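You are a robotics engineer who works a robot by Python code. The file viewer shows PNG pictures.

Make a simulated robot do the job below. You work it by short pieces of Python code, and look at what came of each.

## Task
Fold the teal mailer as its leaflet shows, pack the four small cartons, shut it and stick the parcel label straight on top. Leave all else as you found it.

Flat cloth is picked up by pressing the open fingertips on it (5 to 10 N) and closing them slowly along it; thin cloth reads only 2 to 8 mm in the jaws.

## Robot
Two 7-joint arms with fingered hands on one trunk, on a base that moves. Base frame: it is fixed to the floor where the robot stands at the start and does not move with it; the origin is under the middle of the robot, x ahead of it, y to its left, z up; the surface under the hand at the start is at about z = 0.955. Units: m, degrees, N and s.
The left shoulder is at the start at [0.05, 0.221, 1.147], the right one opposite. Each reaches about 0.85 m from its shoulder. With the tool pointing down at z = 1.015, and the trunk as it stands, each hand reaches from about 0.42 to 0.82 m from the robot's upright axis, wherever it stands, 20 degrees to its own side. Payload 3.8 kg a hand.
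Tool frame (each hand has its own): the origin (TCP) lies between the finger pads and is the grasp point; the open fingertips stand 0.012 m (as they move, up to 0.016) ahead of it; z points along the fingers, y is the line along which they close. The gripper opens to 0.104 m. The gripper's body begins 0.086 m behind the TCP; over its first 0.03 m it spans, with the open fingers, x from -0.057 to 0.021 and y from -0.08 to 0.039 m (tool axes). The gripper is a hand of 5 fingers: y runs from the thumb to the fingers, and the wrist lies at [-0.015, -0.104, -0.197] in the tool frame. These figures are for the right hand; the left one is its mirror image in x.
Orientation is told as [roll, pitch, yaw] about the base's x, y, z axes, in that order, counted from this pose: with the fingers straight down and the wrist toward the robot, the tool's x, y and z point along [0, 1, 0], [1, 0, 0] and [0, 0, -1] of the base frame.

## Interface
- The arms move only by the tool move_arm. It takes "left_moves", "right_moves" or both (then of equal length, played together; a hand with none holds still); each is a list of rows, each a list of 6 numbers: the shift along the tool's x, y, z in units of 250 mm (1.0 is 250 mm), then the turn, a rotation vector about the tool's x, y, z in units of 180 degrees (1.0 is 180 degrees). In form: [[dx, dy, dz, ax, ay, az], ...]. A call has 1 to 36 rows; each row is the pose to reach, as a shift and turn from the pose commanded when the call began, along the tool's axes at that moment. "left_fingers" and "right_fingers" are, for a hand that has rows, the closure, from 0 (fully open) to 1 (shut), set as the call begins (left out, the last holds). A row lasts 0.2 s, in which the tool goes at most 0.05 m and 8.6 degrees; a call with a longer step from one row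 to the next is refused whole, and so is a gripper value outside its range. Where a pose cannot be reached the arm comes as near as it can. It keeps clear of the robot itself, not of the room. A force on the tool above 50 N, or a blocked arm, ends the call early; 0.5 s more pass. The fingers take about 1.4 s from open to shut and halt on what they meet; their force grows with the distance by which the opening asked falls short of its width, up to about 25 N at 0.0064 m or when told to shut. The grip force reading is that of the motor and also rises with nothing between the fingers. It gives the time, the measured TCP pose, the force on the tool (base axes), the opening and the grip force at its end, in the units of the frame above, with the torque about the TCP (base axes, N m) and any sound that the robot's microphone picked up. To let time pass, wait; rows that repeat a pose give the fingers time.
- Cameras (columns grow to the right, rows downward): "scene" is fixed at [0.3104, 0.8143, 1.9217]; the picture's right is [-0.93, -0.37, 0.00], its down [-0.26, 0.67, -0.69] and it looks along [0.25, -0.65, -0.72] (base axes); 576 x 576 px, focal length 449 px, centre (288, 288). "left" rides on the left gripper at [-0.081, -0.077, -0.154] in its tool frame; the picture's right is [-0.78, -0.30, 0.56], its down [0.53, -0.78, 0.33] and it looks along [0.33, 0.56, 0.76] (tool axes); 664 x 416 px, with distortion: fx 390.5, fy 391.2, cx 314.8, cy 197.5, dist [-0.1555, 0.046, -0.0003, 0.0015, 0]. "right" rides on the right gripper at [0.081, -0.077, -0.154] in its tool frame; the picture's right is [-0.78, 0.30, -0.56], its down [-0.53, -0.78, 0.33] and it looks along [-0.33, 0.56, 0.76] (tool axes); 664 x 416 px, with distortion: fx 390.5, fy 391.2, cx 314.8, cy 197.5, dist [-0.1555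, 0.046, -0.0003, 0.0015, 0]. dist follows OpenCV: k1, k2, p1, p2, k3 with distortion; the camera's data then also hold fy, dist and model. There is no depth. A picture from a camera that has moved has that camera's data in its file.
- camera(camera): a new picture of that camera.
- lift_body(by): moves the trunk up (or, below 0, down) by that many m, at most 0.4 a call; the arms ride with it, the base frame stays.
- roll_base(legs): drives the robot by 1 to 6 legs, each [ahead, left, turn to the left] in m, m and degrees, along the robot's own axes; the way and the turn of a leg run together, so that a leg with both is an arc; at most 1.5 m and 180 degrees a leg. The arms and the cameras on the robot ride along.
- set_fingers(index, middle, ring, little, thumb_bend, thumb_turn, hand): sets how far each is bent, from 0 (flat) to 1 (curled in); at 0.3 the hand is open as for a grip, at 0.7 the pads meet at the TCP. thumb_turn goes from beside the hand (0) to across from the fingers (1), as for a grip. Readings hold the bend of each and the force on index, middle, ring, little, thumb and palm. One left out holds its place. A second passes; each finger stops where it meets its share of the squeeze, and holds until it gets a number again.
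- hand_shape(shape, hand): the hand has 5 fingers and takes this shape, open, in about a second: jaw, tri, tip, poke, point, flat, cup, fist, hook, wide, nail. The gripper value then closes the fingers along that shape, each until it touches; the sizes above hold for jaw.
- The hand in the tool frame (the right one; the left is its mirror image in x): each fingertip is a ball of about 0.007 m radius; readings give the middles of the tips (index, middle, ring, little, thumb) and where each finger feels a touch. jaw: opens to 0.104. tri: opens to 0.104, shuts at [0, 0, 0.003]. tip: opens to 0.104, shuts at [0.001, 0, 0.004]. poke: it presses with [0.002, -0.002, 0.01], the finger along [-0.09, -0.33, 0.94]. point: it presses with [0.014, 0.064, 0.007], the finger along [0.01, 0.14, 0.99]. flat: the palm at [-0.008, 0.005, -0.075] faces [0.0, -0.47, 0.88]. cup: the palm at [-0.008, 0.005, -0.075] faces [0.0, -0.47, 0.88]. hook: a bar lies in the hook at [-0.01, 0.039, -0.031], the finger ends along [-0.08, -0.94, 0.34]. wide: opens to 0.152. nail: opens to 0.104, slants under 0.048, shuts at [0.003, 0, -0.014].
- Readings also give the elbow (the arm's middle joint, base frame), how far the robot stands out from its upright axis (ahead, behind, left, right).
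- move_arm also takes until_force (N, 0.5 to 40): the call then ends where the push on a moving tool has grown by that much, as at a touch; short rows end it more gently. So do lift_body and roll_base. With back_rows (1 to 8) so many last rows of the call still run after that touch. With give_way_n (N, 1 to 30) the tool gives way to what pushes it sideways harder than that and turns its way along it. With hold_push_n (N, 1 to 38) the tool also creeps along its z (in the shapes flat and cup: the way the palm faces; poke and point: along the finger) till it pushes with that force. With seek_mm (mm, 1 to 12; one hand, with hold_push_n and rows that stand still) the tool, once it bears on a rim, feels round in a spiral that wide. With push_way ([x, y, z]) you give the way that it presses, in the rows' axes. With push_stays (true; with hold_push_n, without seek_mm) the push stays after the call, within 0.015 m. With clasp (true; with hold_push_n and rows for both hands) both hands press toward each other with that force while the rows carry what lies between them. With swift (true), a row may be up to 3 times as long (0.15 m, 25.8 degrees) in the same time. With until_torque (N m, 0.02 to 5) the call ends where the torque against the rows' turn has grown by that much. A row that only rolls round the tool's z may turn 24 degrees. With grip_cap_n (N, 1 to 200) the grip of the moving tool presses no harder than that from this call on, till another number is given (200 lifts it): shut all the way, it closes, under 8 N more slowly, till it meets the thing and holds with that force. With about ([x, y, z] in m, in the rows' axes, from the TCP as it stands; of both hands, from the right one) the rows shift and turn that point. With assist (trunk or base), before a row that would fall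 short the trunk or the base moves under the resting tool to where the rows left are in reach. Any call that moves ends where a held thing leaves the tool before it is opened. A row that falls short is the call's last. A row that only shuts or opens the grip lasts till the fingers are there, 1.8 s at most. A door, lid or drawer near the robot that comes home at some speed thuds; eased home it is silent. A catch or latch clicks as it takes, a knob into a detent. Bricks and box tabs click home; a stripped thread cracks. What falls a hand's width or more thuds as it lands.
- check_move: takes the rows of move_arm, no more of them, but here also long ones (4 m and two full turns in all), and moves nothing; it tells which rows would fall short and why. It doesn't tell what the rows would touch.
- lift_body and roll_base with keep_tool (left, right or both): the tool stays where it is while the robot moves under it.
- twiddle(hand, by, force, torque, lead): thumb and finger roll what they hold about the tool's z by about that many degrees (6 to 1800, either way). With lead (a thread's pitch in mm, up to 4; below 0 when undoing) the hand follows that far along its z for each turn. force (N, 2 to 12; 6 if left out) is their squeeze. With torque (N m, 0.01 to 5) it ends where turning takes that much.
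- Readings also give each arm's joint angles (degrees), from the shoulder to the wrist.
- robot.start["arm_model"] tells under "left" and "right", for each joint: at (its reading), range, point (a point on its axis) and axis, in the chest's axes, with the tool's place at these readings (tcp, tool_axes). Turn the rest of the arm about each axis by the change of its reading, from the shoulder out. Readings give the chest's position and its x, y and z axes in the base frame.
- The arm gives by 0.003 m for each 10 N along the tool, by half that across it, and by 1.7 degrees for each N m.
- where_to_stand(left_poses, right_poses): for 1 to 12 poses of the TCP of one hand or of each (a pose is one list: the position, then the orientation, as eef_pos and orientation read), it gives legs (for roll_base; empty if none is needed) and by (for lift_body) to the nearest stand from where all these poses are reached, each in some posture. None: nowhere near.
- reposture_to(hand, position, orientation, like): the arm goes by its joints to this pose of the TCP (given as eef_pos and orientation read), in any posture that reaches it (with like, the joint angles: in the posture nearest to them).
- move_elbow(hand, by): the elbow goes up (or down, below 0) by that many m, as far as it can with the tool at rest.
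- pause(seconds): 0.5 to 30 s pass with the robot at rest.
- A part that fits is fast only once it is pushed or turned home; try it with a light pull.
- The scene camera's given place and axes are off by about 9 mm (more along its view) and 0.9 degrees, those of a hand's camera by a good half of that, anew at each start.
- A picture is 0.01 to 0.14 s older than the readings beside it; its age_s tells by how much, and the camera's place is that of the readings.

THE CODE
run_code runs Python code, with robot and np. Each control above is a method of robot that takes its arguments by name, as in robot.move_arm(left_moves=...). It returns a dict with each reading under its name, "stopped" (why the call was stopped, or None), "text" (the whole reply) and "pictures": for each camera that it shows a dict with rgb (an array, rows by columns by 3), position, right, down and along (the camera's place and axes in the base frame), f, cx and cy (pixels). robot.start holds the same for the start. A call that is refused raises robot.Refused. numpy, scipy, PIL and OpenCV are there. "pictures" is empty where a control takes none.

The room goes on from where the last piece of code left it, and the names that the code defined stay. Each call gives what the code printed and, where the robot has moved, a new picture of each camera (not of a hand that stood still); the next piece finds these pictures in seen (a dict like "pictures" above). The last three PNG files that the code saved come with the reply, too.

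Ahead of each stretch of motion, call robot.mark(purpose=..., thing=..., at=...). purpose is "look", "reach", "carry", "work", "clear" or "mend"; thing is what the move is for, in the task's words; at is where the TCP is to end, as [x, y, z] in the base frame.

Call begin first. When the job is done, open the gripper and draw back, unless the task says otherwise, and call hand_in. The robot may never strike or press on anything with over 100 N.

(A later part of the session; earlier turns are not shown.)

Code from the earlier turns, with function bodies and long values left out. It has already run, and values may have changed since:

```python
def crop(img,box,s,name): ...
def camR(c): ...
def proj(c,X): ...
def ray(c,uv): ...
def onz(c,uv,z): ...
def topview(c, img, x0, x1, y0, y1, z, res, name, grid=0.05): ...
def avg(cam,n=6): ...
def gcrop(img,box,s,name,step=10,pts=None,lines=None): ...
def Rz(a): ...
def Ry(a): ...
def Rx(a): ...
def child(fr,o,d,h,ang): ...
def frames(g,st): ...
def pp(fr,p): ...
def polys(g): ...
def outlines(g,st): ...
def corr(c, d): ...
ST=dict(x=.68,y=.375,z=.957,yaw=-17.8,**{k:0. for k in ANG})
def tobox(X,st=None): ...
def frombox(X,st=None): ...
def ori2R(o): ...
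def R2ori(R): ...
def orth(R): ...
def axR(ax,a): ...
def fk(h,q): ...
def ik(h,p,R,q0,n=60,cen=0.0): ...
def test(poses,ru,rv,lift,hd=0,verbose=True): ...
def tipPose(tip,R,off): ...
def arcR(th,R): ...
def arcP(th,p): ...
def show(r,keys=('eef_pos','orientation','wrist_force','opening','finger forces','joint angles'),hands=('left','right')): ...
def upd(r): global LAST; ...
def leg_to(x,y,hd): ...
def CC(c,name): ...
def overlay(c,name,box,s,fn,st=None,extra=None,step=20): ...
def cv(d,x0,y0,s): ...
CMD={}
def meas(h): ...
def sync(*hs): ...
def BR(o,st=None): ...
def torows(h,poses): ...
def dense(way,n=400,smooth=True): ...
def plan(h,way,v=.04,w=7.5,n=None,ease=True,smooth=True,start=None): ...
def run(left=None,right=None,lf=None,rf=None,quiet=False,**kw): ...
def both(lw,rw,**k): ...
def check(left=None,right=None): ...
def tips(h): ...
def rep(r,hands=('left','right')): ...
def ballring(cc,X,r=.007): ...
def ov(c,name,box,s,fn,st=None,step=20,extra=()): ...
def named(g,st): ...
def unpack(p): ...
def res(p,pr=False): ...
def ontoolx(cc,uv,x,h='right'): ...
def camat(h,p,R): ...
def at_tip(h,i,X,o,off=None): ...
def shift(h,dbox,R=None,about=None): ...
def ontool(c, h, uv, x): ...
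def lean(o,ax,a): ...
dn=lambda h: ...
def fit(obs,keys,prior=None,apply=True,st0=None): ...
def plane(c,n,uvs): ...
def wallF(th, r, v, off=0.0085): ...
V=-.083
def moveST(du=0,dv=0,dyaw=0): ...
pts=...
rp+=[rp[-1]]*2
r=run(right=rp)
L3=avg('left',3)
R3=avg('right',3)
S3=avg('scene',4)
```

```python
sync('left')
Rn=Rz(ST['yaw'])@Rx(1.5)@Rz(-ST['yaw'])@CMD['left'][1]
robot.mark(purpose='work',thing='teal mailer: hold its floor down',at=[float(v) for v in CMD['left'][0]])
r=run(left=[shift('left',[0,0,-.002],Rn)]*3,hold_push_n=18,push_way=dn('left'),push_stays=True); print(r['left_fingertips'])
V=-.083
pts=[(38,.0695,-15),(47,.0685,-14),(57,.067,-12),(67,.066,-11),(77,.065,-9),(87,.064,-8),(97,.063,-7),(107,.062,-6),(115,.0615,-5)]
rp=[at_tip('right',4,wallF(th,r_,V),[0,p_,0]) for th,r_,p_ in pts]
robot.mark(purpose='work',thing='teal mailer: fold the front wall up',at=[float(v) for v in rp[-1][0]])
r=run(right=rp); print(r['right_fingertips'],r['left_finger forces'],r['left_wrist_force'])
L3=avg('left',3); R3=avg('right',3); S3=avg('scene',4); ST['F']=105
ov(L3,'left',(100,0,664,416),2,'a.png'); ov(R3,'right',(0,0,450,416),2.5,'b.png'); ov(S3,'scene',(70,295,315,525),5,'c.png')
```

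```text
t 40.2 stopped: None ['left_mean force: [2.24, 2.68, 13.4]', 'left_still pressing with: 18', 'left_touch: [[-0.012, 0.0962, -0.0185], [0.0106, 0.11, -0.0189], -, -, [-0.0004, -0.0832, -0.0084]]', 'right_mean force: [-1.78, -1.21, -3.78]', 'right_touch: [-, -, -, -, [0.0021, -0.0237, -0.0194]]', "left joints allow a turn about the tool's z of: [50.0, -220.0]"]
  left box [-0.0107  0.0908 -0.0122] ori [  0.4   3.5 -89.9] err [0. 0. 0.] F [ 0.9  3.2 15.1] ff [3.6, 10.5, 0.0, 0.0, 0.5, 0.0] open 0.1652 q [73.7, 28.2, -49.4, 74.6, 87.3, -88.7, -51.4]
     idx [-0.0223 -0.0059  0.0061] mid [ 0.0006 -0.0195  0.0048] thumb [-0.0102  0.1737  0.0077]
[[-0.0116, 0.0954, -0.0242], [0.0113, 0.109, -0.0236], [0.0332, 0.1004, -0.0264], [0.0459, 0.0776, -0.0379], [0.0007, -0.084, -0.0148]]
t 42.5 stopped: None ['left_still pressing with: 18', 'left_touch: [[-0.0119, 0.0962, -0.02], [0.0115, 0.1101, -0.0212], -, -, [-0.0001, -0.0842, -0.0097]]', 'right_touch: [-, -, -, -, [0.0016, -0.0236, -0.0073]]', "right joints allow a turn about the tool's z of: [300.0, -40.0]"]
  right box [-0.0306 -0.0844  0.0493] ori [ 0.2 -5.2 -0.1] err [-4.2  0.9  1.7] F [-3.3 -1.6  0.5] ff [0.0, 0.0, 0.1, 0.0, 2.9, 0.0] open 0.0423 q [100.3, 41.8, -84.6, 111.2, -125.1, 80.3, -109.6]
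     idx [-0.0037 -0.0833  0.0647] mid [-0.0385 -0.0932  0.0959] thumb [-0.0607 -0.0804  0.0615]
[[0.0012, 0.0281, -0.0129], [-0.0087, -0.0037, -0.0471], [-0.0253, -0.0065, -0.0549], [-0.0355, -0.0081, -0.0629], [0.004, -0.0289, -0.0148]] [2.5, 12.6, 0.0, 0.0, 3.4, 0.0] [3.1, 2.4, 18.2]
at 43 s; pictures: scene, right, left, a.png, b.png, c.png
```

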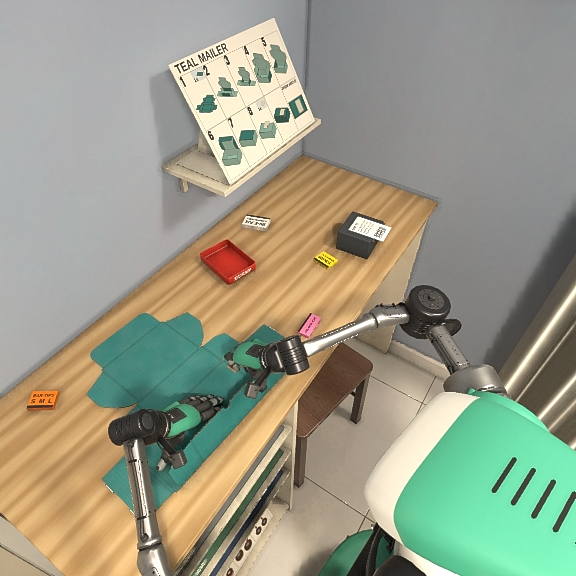

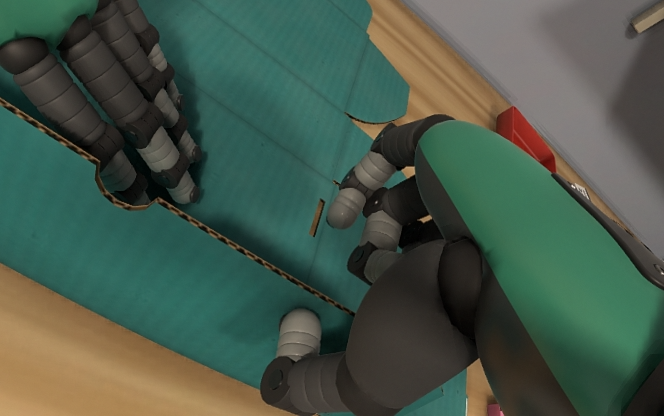

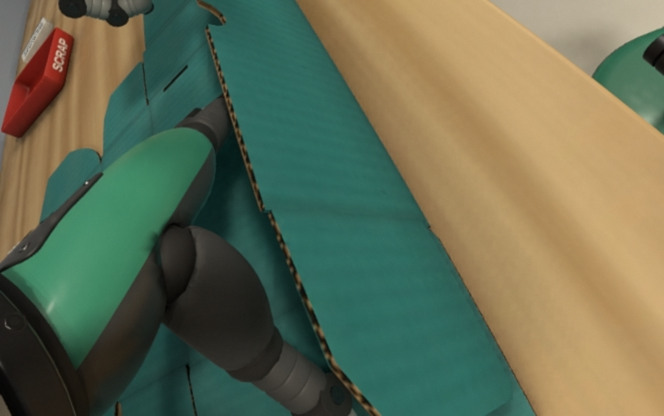

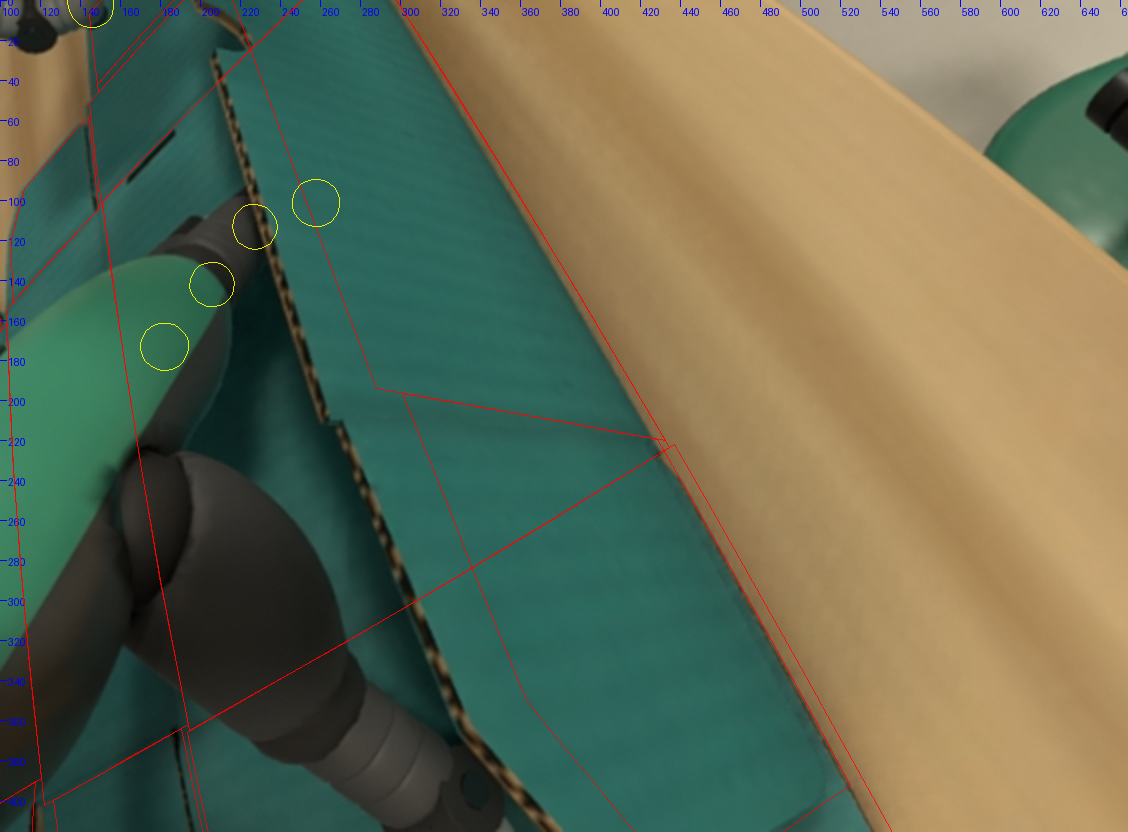

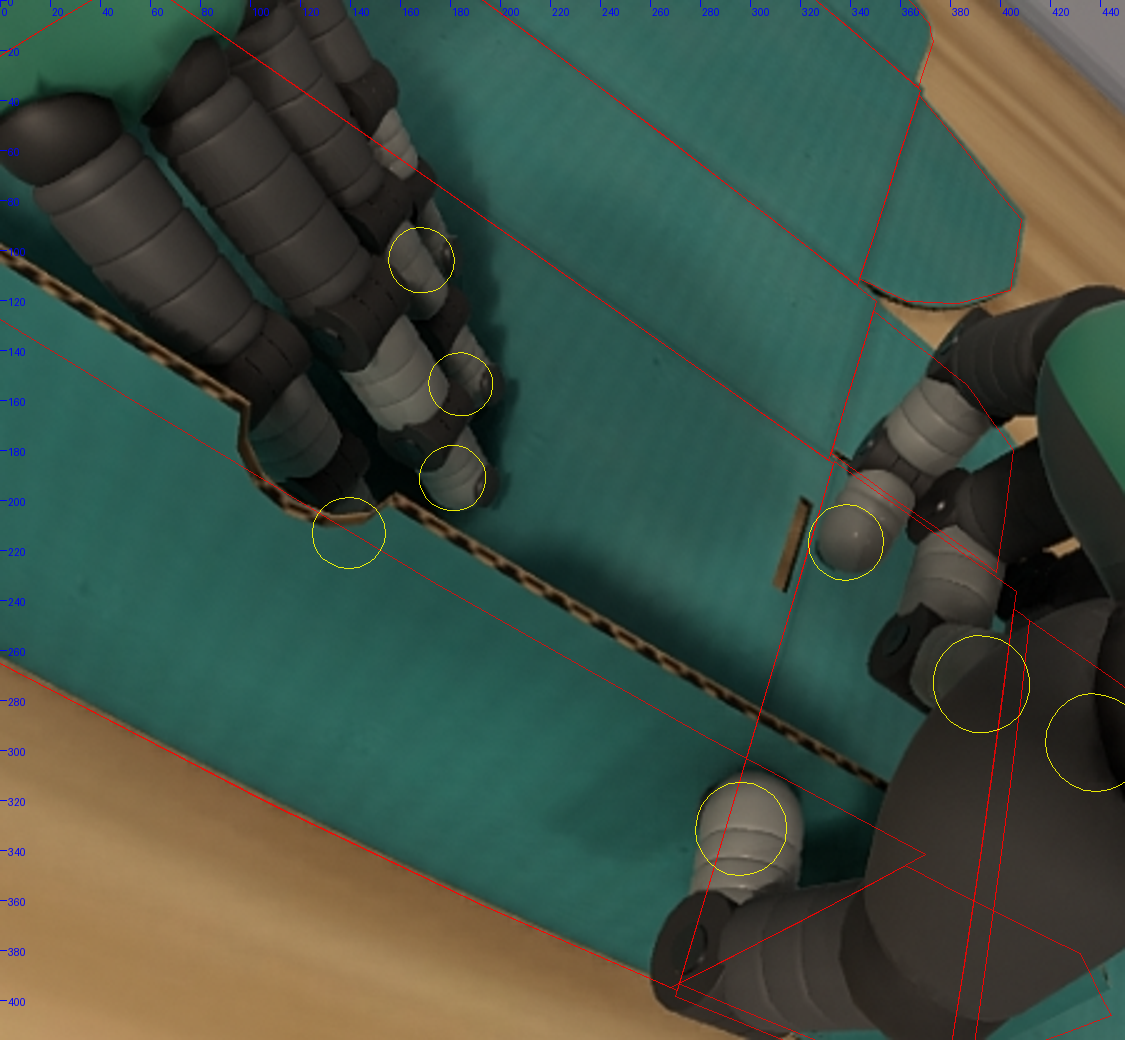

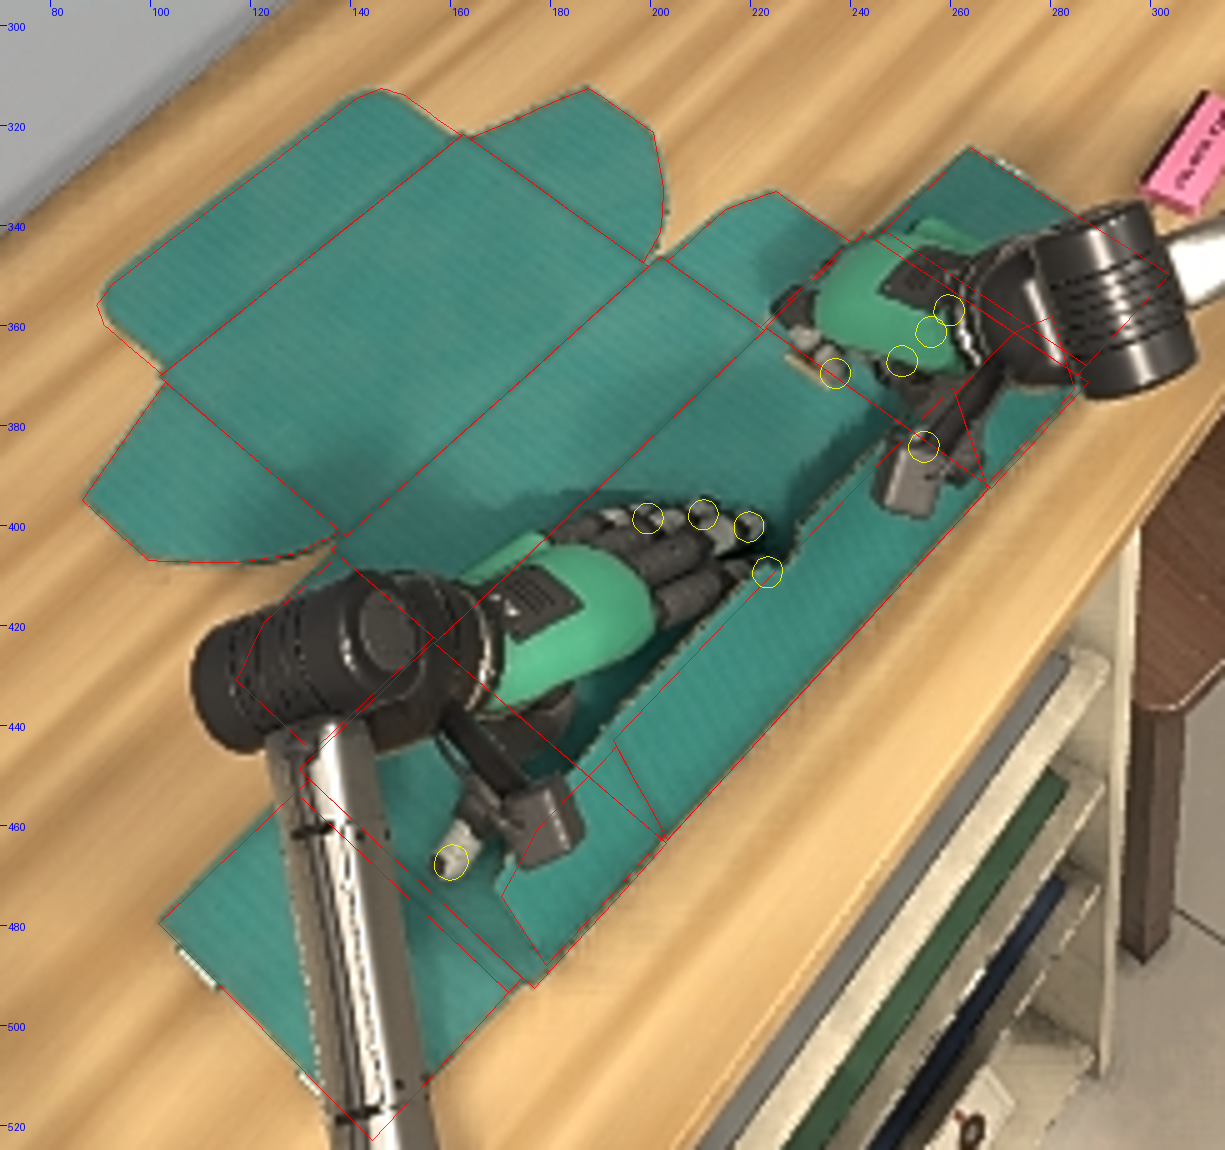

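```python
fit([('left',L3,cv(dict(topFL=(322,422),nL=(213,52),slotBR=(152,156)),100,0,2)),('right',R3,cv(dict(nL=(249,402),nR=(396,493),slotBR=(792,544),d2R=(1012,288)),0,0,2.5))],['F'])
rp=[at_tip('right',4,wallF(th,r_,V),[0,p_,0]) for th,r_,p_ in [(105,.0625,-5),(90,.064,-5),(75,.066,-5),(68,.068,-5)]]
robot.mark(purpose='clear',thing='teal mailer: front wall',at=[float(v) for v in rp[-1][0]])
r=run(right=rp)
L3=avg('left',3); R3=avg('right',3); ST['F']=90
ov(L3,'left',(100,0,664,416),2,'a.png'); ov(R3,'right',(0,0,450,416),2.5,'b.png')
```

```text
fit rms 1.69 {'F': '112.8+-0.4'}
t 44.4 stopped: None ['left_still pressing with: 18', 'left_touch: [[-0.0122, 0.0955, -0.0197], [0.011, 0.1096, -0.0195], -, -, [0.0004, -0.0846, -0.0095]]', 'right_touch: [-, -, -, -, [0.0034, -0.0224, -0.0181]]', "right joints allow a turn about the tool's z of: [300.0, -50.0]"]
  right box [-0.0783 -0.0868  0.0454] ori [ 0.  -5.  -0.1] err [-0.8  0.2 -2.2] F [-0.7 -0.   0.3] ff [0.0, 0.1, 0.0, 0.0, 0.9, 0.0] open 0.0425 q [101.0, 46.2, -85.6, 122.2, -125.4, 83.7, -103.7]
     idx [-0.0514 -0.0857  0.0607] mid [-0.0861 -0.0955  0.092 ] thumb [-0.1081 -0.0847  0.0573]
at 44 s; pictures: scene, right, a.png, b.png
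```

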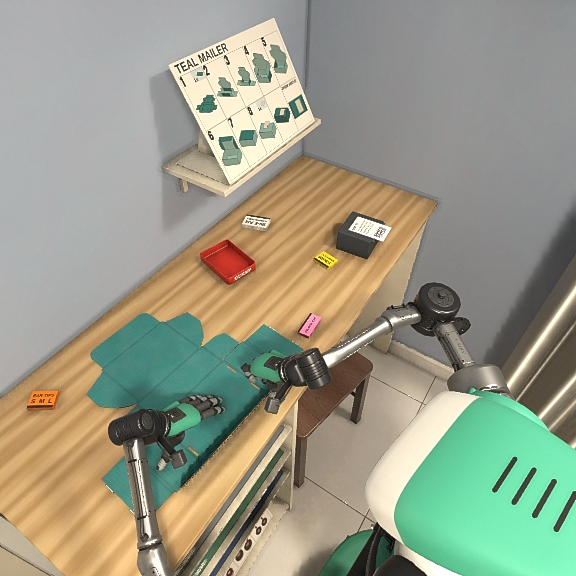

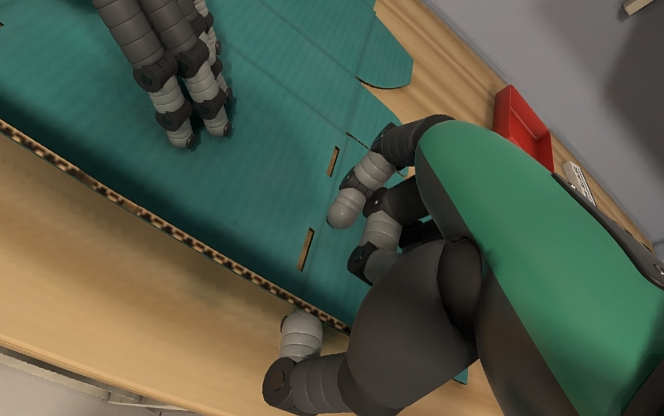

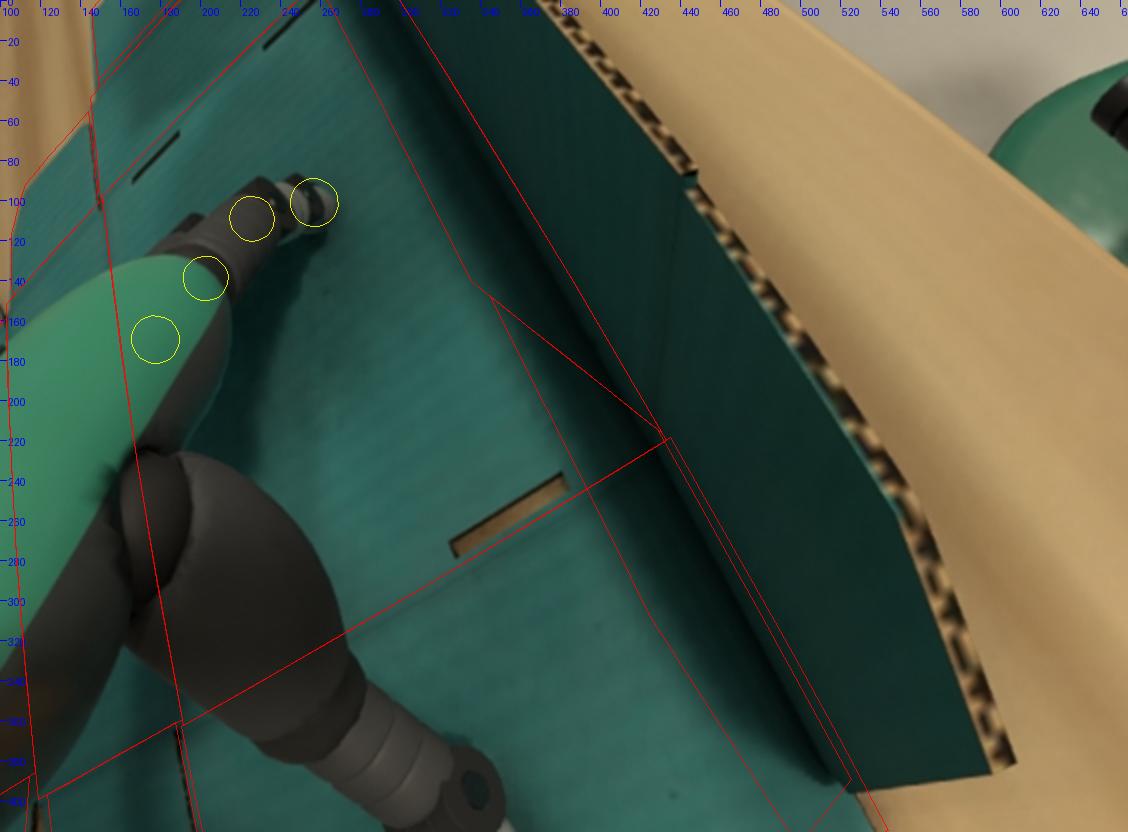

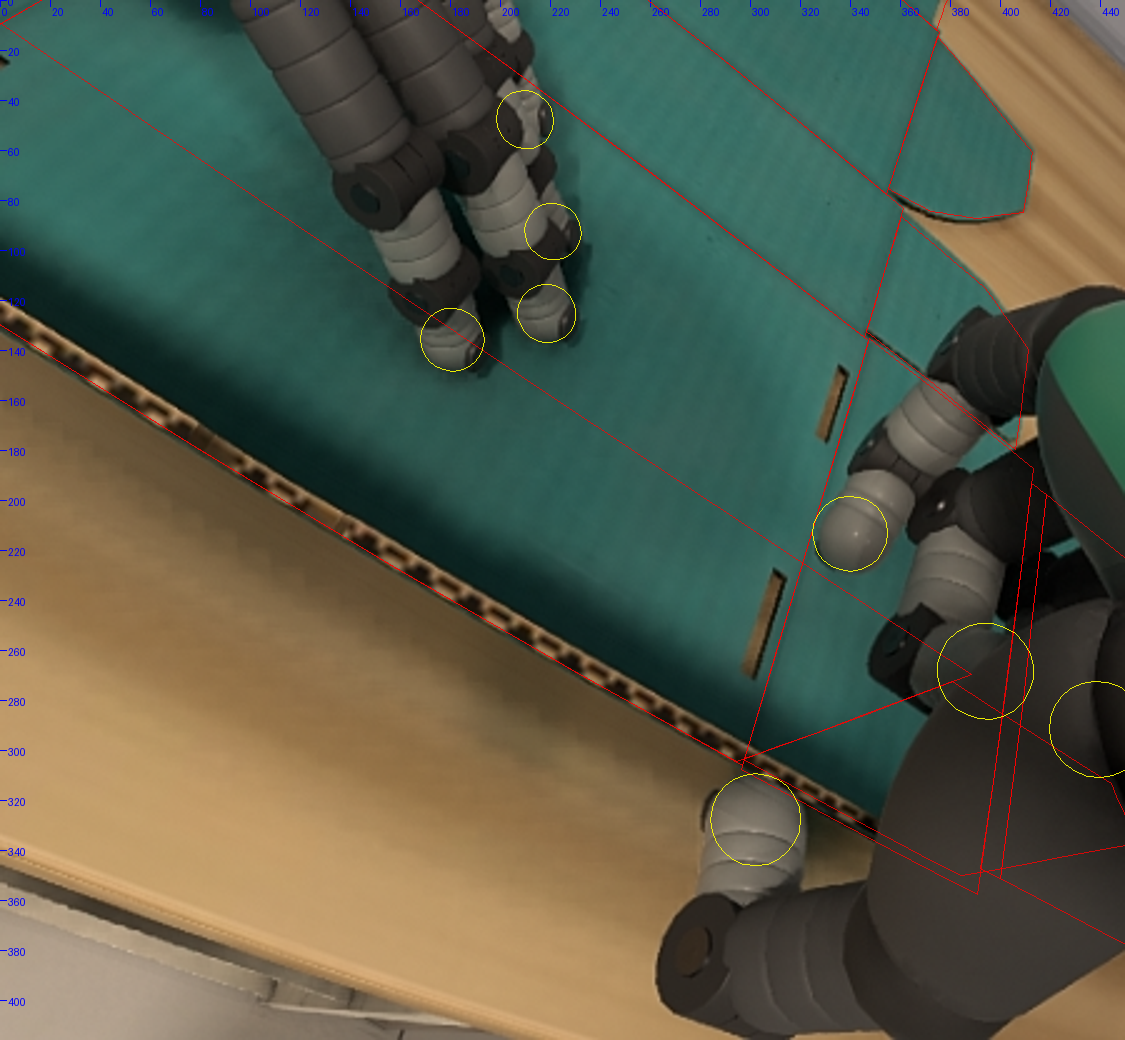

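```python
fit([('left',L3,cv(dict(topFL=(688,175),e2FL=(899,515),e1FL=(992,773),slotFL=(509,515)),100,0,2))],['F','eFL'])
for i in range(2):
    r=upd(robot.pause(seconds=1.5)); print(r['time_s'],r['right_finger forces'],r['right_mean force'],r['left_mean force'])
```

```text
fit rms 2.52 {'F': '67.7+-0.3', 'eFL': '1.4+-0.5'}
45.9 [0.0, 0.0, 0.2, 0.1, 0.8, 0.0] [-0.85, -0.01, -0.04] [3.09, 1.37, 19.21]
47.4 [0.1, 0.1, 0.1, 0.0, 0.6, 0.0] [-0.46, -0.04, -0.02] [2.98, 1.57, 19.02]
at 47 s; pictures: scene
```

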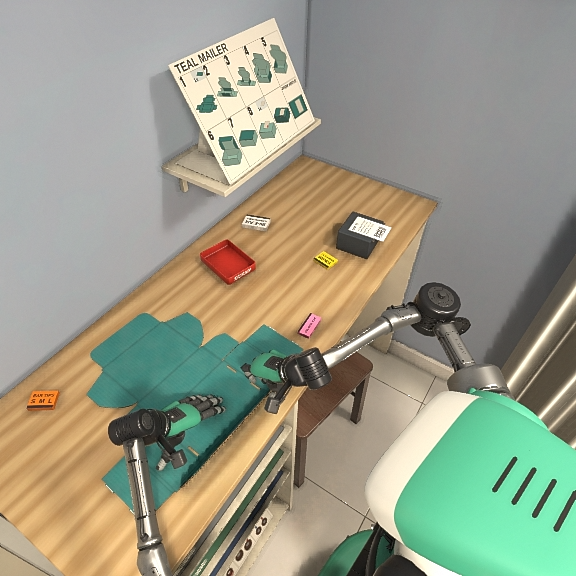

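```python
r=upd(robot.pause(seconds=5)); print(r['time_s'],r['right_finger forces'],r['right_mean force'])
c=robot.camera(camera='scene'); print([k for k in c]); print(c['text'][:600])
```

```text
52.4 [0.0, 0.1, 0.1, 0.0, 0.9, 0.0] [-0.84, 0.39, -0.08]
['stopped', 'text', 'taken', 'pictures']
taken
at 52 s; pictures: scene
```

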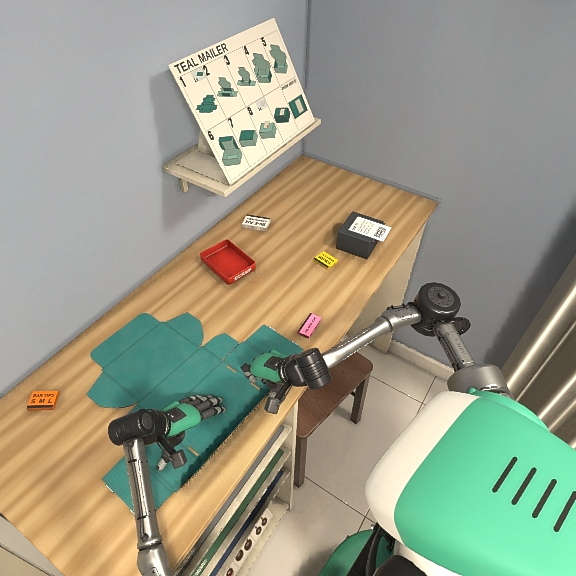

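```python
sync()
rp=[at_tip('right',4,wallF(th,r_,V),[0,-6,0]) for th,r_ in [(58,.068),(48,.069),(43,.069)]]
lw=[shift('left',[0,0,.001]),shift('left',[.002,0,.009]),shift('left',[.012,.002,.014]),shift('left',[.03,.003,.014]),shift('left',[.042,.003,.009]),shift('left',[.044,.003,.002])]
robot.mark(purpose='reach',thing='teal mailer: hold its floor down',at=[float(v) for v in lw[-1][0]])
r=run(lw,rp)
L3=avg('left',3); R3=avg('right',3); ST['F']=52
ov(L3,'left',(100,0,664,416),2,'a.png'); ov(R3,'right',(0,0,450,416),2.5,'b.png')
```

```text
t 53.6 stopped: stopped in row 4 (left hand): the held thing left the tool; the commanded pose is now the measured one ['left_touch: [-, [0.0179, 0.1066, -0.0142], -, -, -]', "left joints allow a turn about the tool's z of: [50.0, -210.0]", "right joints allow a turn about the tool's z of: [300.0, -50.0]", 'stopped in row 4 (left hand): the held thing left the tool; the commanded pose is now the measured one']
  left box [-0.0045  0.0908 -0.0077] ori [  0.1   3.  -90.7] err [0. 0. 0.] F [-1.  -1.9  3.6] ff [0.0, 4.4, 0.0, 0.1, 0.0, 0.0] open 0.1646 q [74.6, 26.6, -49.0, 71.7, 87.4, -89.8, -53.2]
     idx [-0.0175 -0.0053  0.0109] mid [ 0.012  -0.0148  0.006 ] thumb [-0.0039  0.174   0.0119]
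  right box [-0.0953 -0.0832  0.0323] ori [ 0.  -5.8 -0. ] err [0. 0. 0.] F [-0.5  0.1 -0.8] ff [0.1, 0.0, 0.0, 0.0, 0.1, 0.1] open 0.0417 q [99.7, 47.2, -86.9, 126.8, -128.7, 84.7, -100.0]
     idx [-0.0687 -0.082   0.048 ] mid [-0.1038 -0.0919  0.0788] thumb [-0.1254 -0.0822  0.0443]
at 54 s; pictures: scene, right, left, a.png, b.png
```

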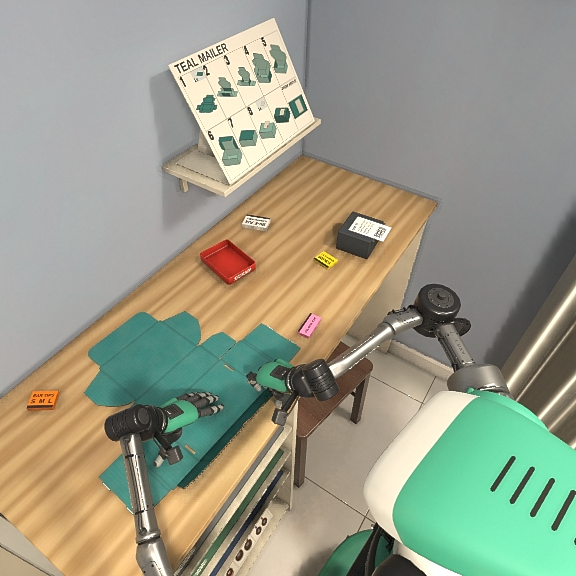

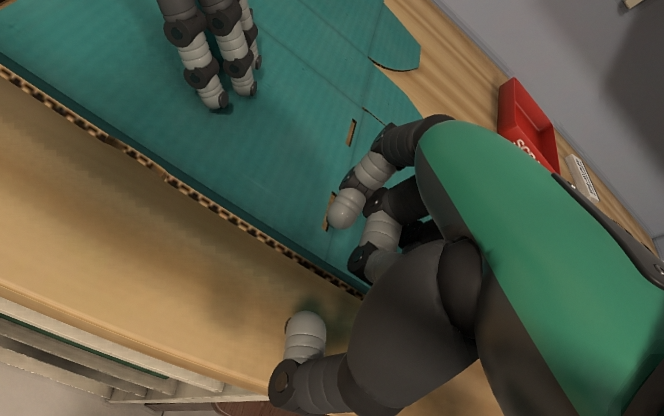

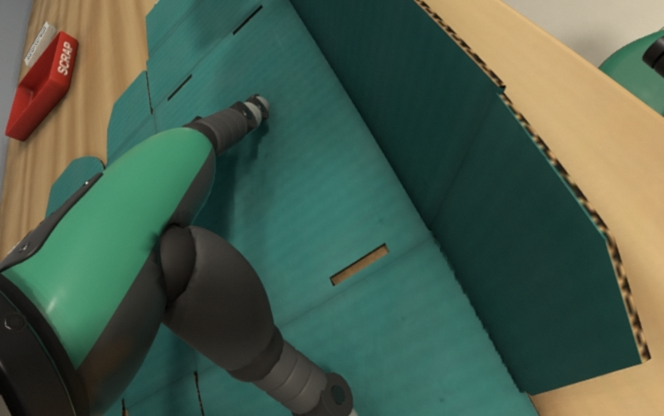

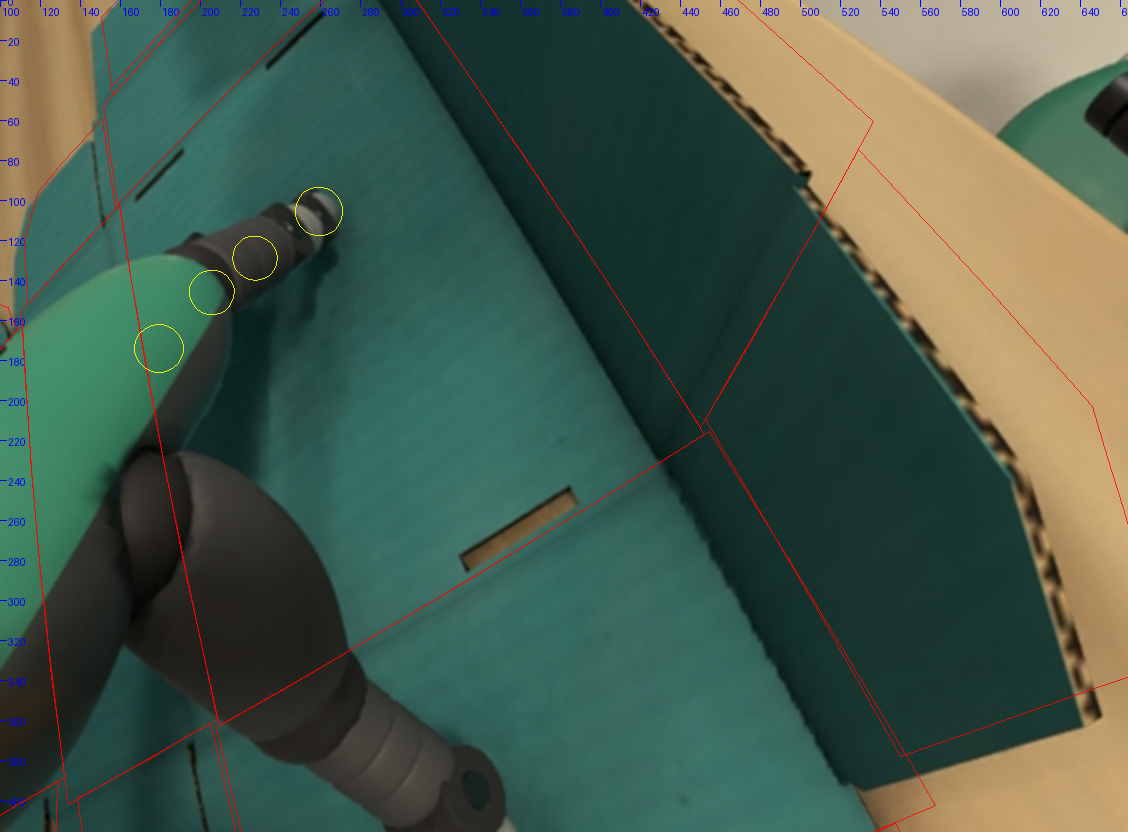

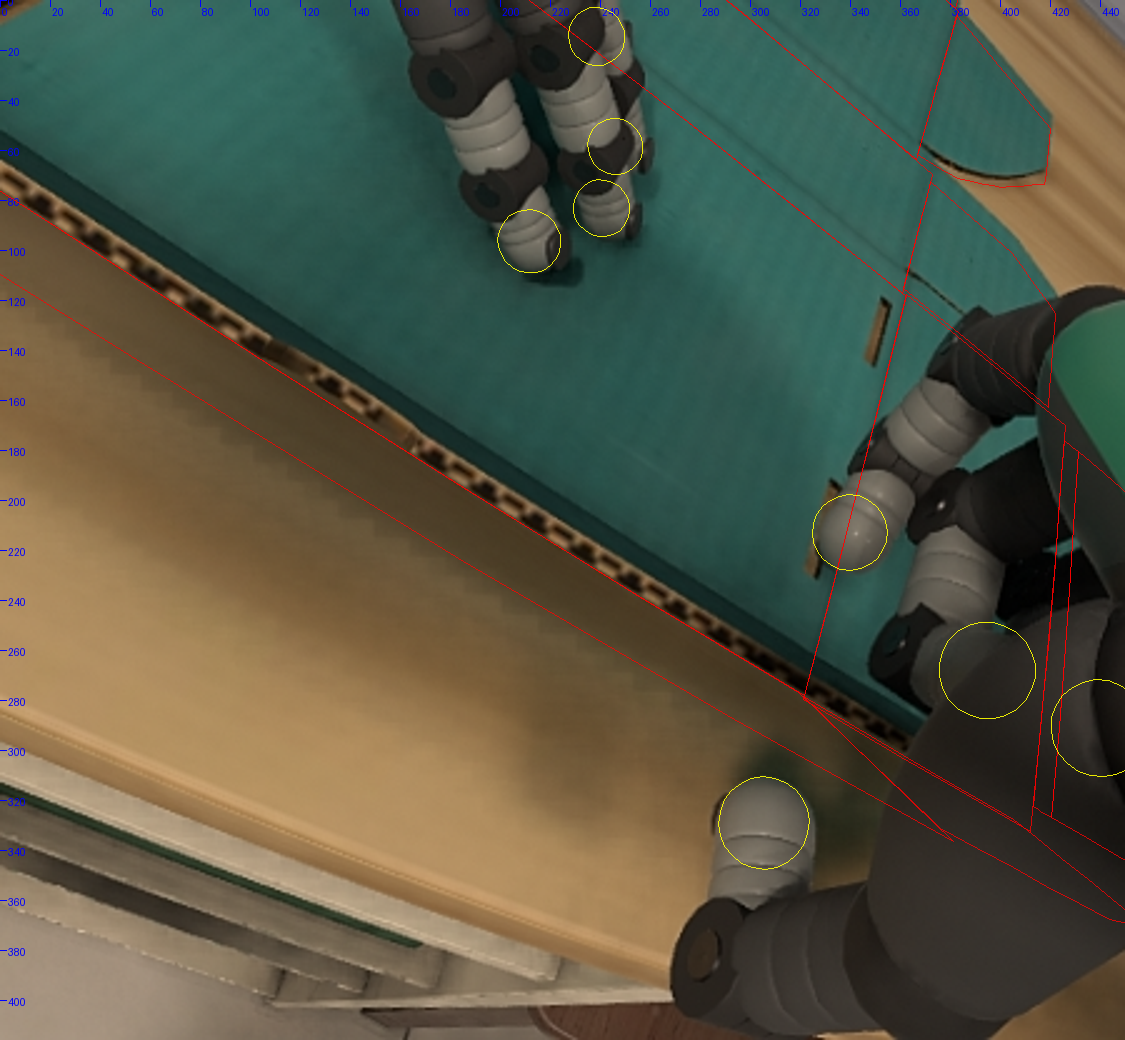

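```python
fit([('left',L3,cv(dict(topFL=(803,175),e2FL=(1012,479),e1FL=(1083,726),slotFL=(519,529),slotBR=(159,175),slotFR=(295,40)),100,0,2)),('right',R3,cv(dict(slotBR=(878,331),d2R=(1045,170),lid0R=(920,143)),0,0,2.5))],['x','y','yaw','F'])
RL=BR([0,4,-90])
lw=[shift('left',[0,0,.008]),at_tip('left',1,[.025,-.016,.016],RL,[.011,.1074,-.0222]),at_tip('left',1,[.044,-.016,.012],RL,[.011,.1074,-.0222]),at_tip('left',1,[.046,-.016,.003],RL,[.011,.1074,-.0222])]
r=run(left=lw)
r=run(left=[CMD['left']]*3,hold_push_n=14,push_way=dn('left'),push_stays=True)
```

```text
fit rms 0.45 {'x': '0.6577+-0.0006', 'y': '0.3896+-0.0004', 'yaw': '-16.4+-0.2', 'F': '53.7+-0.8'}
t 54.9 stopped: None ['left_touch: [-, [0.0116, 0.1088, -0.0178], -, -, -]', "left joints allow a turn about the tool's z of: [20.0, -180.0]"]
  left box [ 0.0326  0.092  -0.0098] ori [  0.2   3.9 -90.3] err [-2.4 -0.7  1.9] F [-2.   0.4  6.3] ff [0.1, 6.6, 0.0, 0.0, 0.0, 0.0] open 0.1683 q [81.3, 18.1, -50.1, 51.0, 85.1, -90.3, -63.2]
     idx [ 0.0199 -0.0085  0.0104] mid [ 0.0428 -0.0182  0.0061] thumb [0.0327 0.1748 0.0111]
t 56.1 stopped: None ['left_mean force: [0.6, -0.93, 10.28]', 'left_still pressing with: 14', 'left_touch: [-, [0.0082, 0.1078, -0.0178], -, -, [0.0003, -0.0833, -0.0083]]', 'right_mean force: [0.09, 0.01, -0.16]', "left joints allow a turn about the tool's z of: [20.0, -180.0]"]
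  left box [ 0.0364  0.0913 -0.0106] ori [  0.3   2.9 -89.3] err [0. 0. 0.] F [ 2.  -0.4 11. ] ff [0.0, 10.8, 0.0, 0.1, 0.6, 0.0] open 0.1663 q [80.7, 18.4, -49.5, 51.3, 85.3, -89.3, -62.6]
     idx [ 0.0252 -0.007   0.0093] mid [ 0.0457 -0.0176  0.0058] thumb [0.035  0.1745 0.0089]
at 56 s; pictures: scene, left
```

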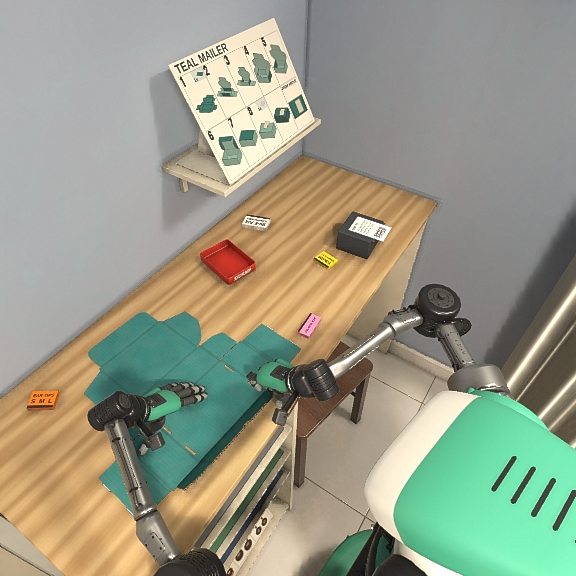

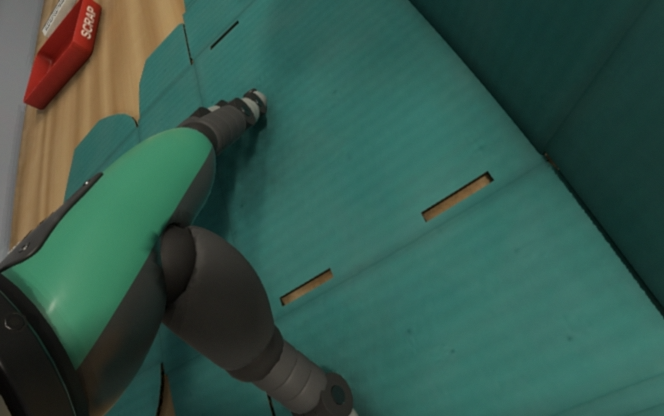

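```python
sync('right'); V=-.08
pts=[(52,.068,-6),(66,.0665,-6),(82,.0645,-6),(98,.0625,-6),(114,.061,-6),(128,.060,-6),(140,.060,-6),(148,.060,-6)]
rp=[at_tip('right',4,wallF(th,r_,V),[0,p_,0]) for th,r_,p_ in pts]
robot.mark(purpose='work',thing='teal mailer: over-fold the front wall so it stays up',at=[float(v) for v in rp[-1][0]])
r=run(right=rp+[rp[-1]]*2); print(r['right_fingertips'])
L3=avg('left',3); R3=avg('right',3); ST['F']=147
ov(L3,'left',(100,0,664,416),2,'a.png'); ov(R3,'right',(0,0,450,416),2.5,'b.png')
```

```text
t 58.6 stopped: None ['left_mean force: [4.39, -0.52, 12.75]', 'left_still pressing with: 14', 'left_touch: [-, [0.011, 0.1087, -0.0191], [0.032, 0.0978, -0.0178], -, [-0.0003, -0.0842, -0.0091]]', 'right_mean force: [-9.13, 0.56, 10.69]', 'right_touch: [-, -, -, -, [-0.0021, -0.0231, -0.0069]]', "right joints allow a turn about the tool's z of: [120.0, -40.0]"]
  right box [ 0.001  -0.0785  0.0335] ori [-0.  -6.   0.1] err [-1.3  2.5  6.4] F [-10.1  -2.5  10.1] ff [0.0, 0.0, 0.0, 0.1, 14.4, 0.1] open 0.0419 q [98.9, 36.8, -86.7, 101.6, -127.6, 75.5, -112.0]
     idx [ 0.0276 -0.0773  0.0493] mid [-0.0076 -0.0872  0.08  ] thumb [-0.0298 -0.0781  0.0455]
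[[0.0012, 0.0281, -0.0129], [-0.0087, -0.0037, -0.0471], [-0.0253, -0.0065, -0.0549], [-0.0355, -0.0081, -0.0629], [0.0005, -0.0294, -0.0151]]
at 59 s; pictures: scene, right, a.png, b.png
```

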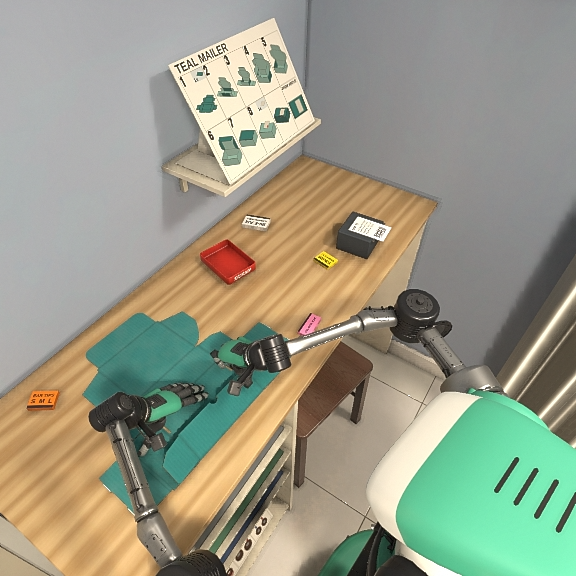

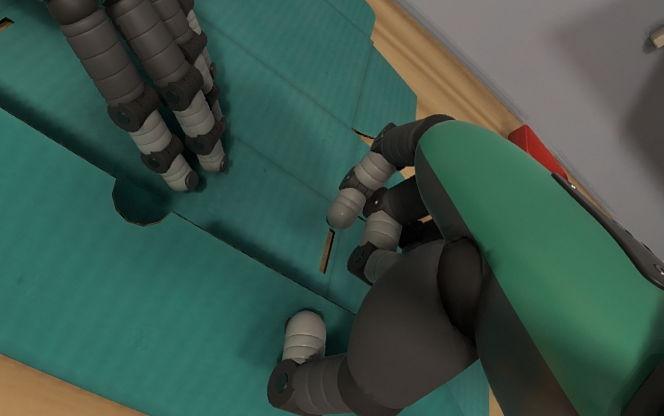

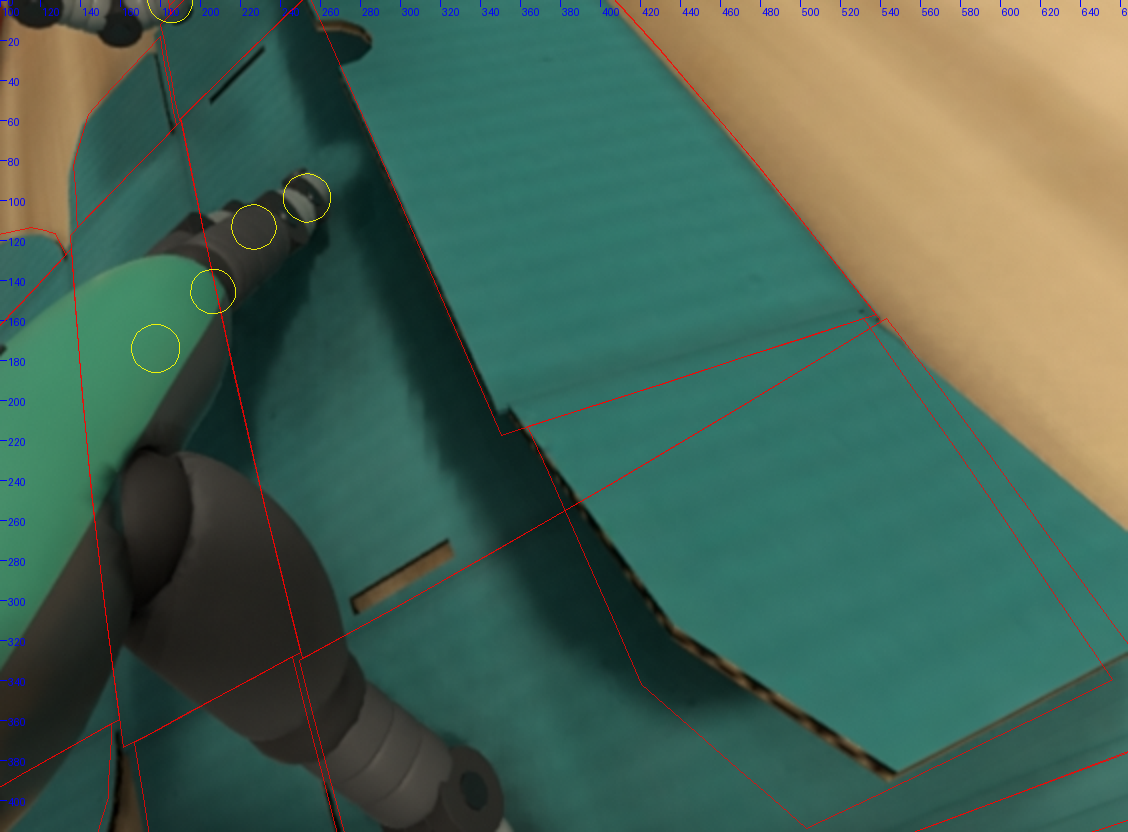

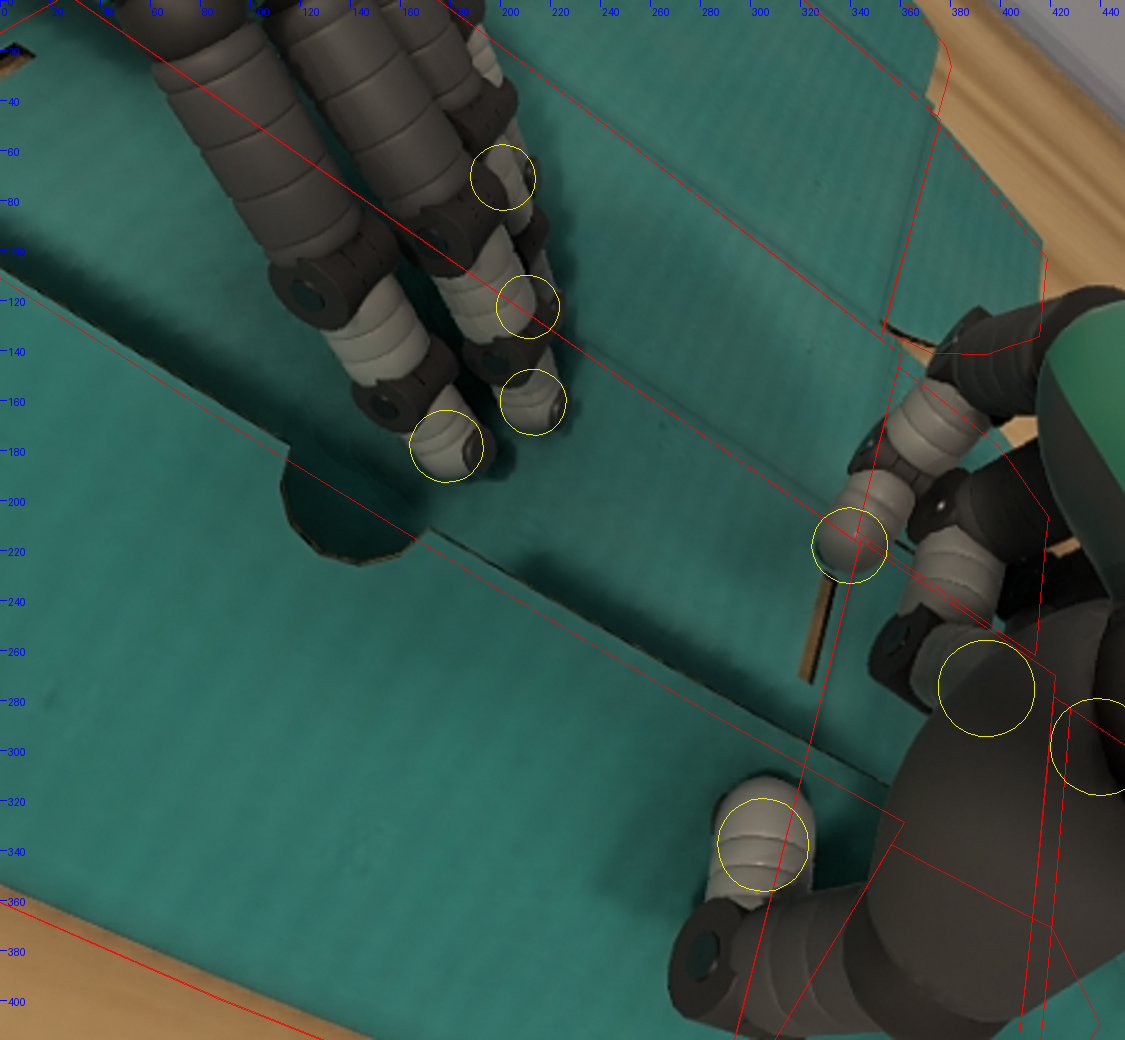

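```python
fit([('left',L3,cv(dict(topFL=(501,413),e2FL=(668,630),e1FL=(890,780),slotBL=(402,577),slotBR=(237,76),nL=(339,68),nR=(315,28)),100,0,2)),('right',R3,cv(dict(slotBR=(815,625),nL=(289,445),nR=(428,528),lid0R=(880,320)),0,0,2.5))],['x','y','yaw','F','eFL'])
pts=[(140,.061,-6),(124,.063,-6),(106,.065,-6),(90,.067,-6),(76,.069,-6),(68,.07,-6)]
rp=[at_tip('right',4,wallF(th,r_,V),[0,p_,0]) for th,r_,p_ in pts]
robot.mark(purpose='clear',thing='teal mailer: front wall',at=[float(v) for v in rp[-1][0]])
r=run(right=rp)
L3=avg('left',3); R3=avg('right',3); ST['F']=85; ST['eFL']=0; S3=avg('scene',4)
ov(L3,'left',(100,0,664,416),2,'a.png'); ov(R3,'right',(0,0,450,416),2.5,'b.png'); ov(S3,'scene',(70,295,315,525),5,'c.png')
```

```text
fit rms 0.52 {'x': '0.6604+-0.0004', 'y': '0.3884+-0.0002', 'yaw': '-15.2+-0.2', 'F': '142.2+-0.6', 'eFL': '-14.2+-1.2'}
t 60.3 stopped: None ['left_still pressing with: 14', 'left_touch: [-, [0.0118, 0.1102, -0.0187], -, -, [-0.0006, -0.0838, -0.0096]]', "right joints allow a turn about the tool's z of: [310.0, -50.0]"]
  right box [-0.0772 -0.0783  0.0497] ori [ 0.1 -6.1  0.1] err [ 0.3  2.2 -0.1] F [ 0.8 -0.1  0.1] ff [0.0, 0.0, 0.1, 0.0, 0.0, 0.0] open 0.0419 q [100.5, 43.9, -85.1, 118.9, -126.4, 82.4, -105.6]
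     idx [-0.0506 -0.0771  0.0655] mid [-0.0858 -0.0871  0.0961] thumb [-0.108  -0.0778  0.0616]
at 60 s; pictures: scene, right, a.png, b.png, c.png
```

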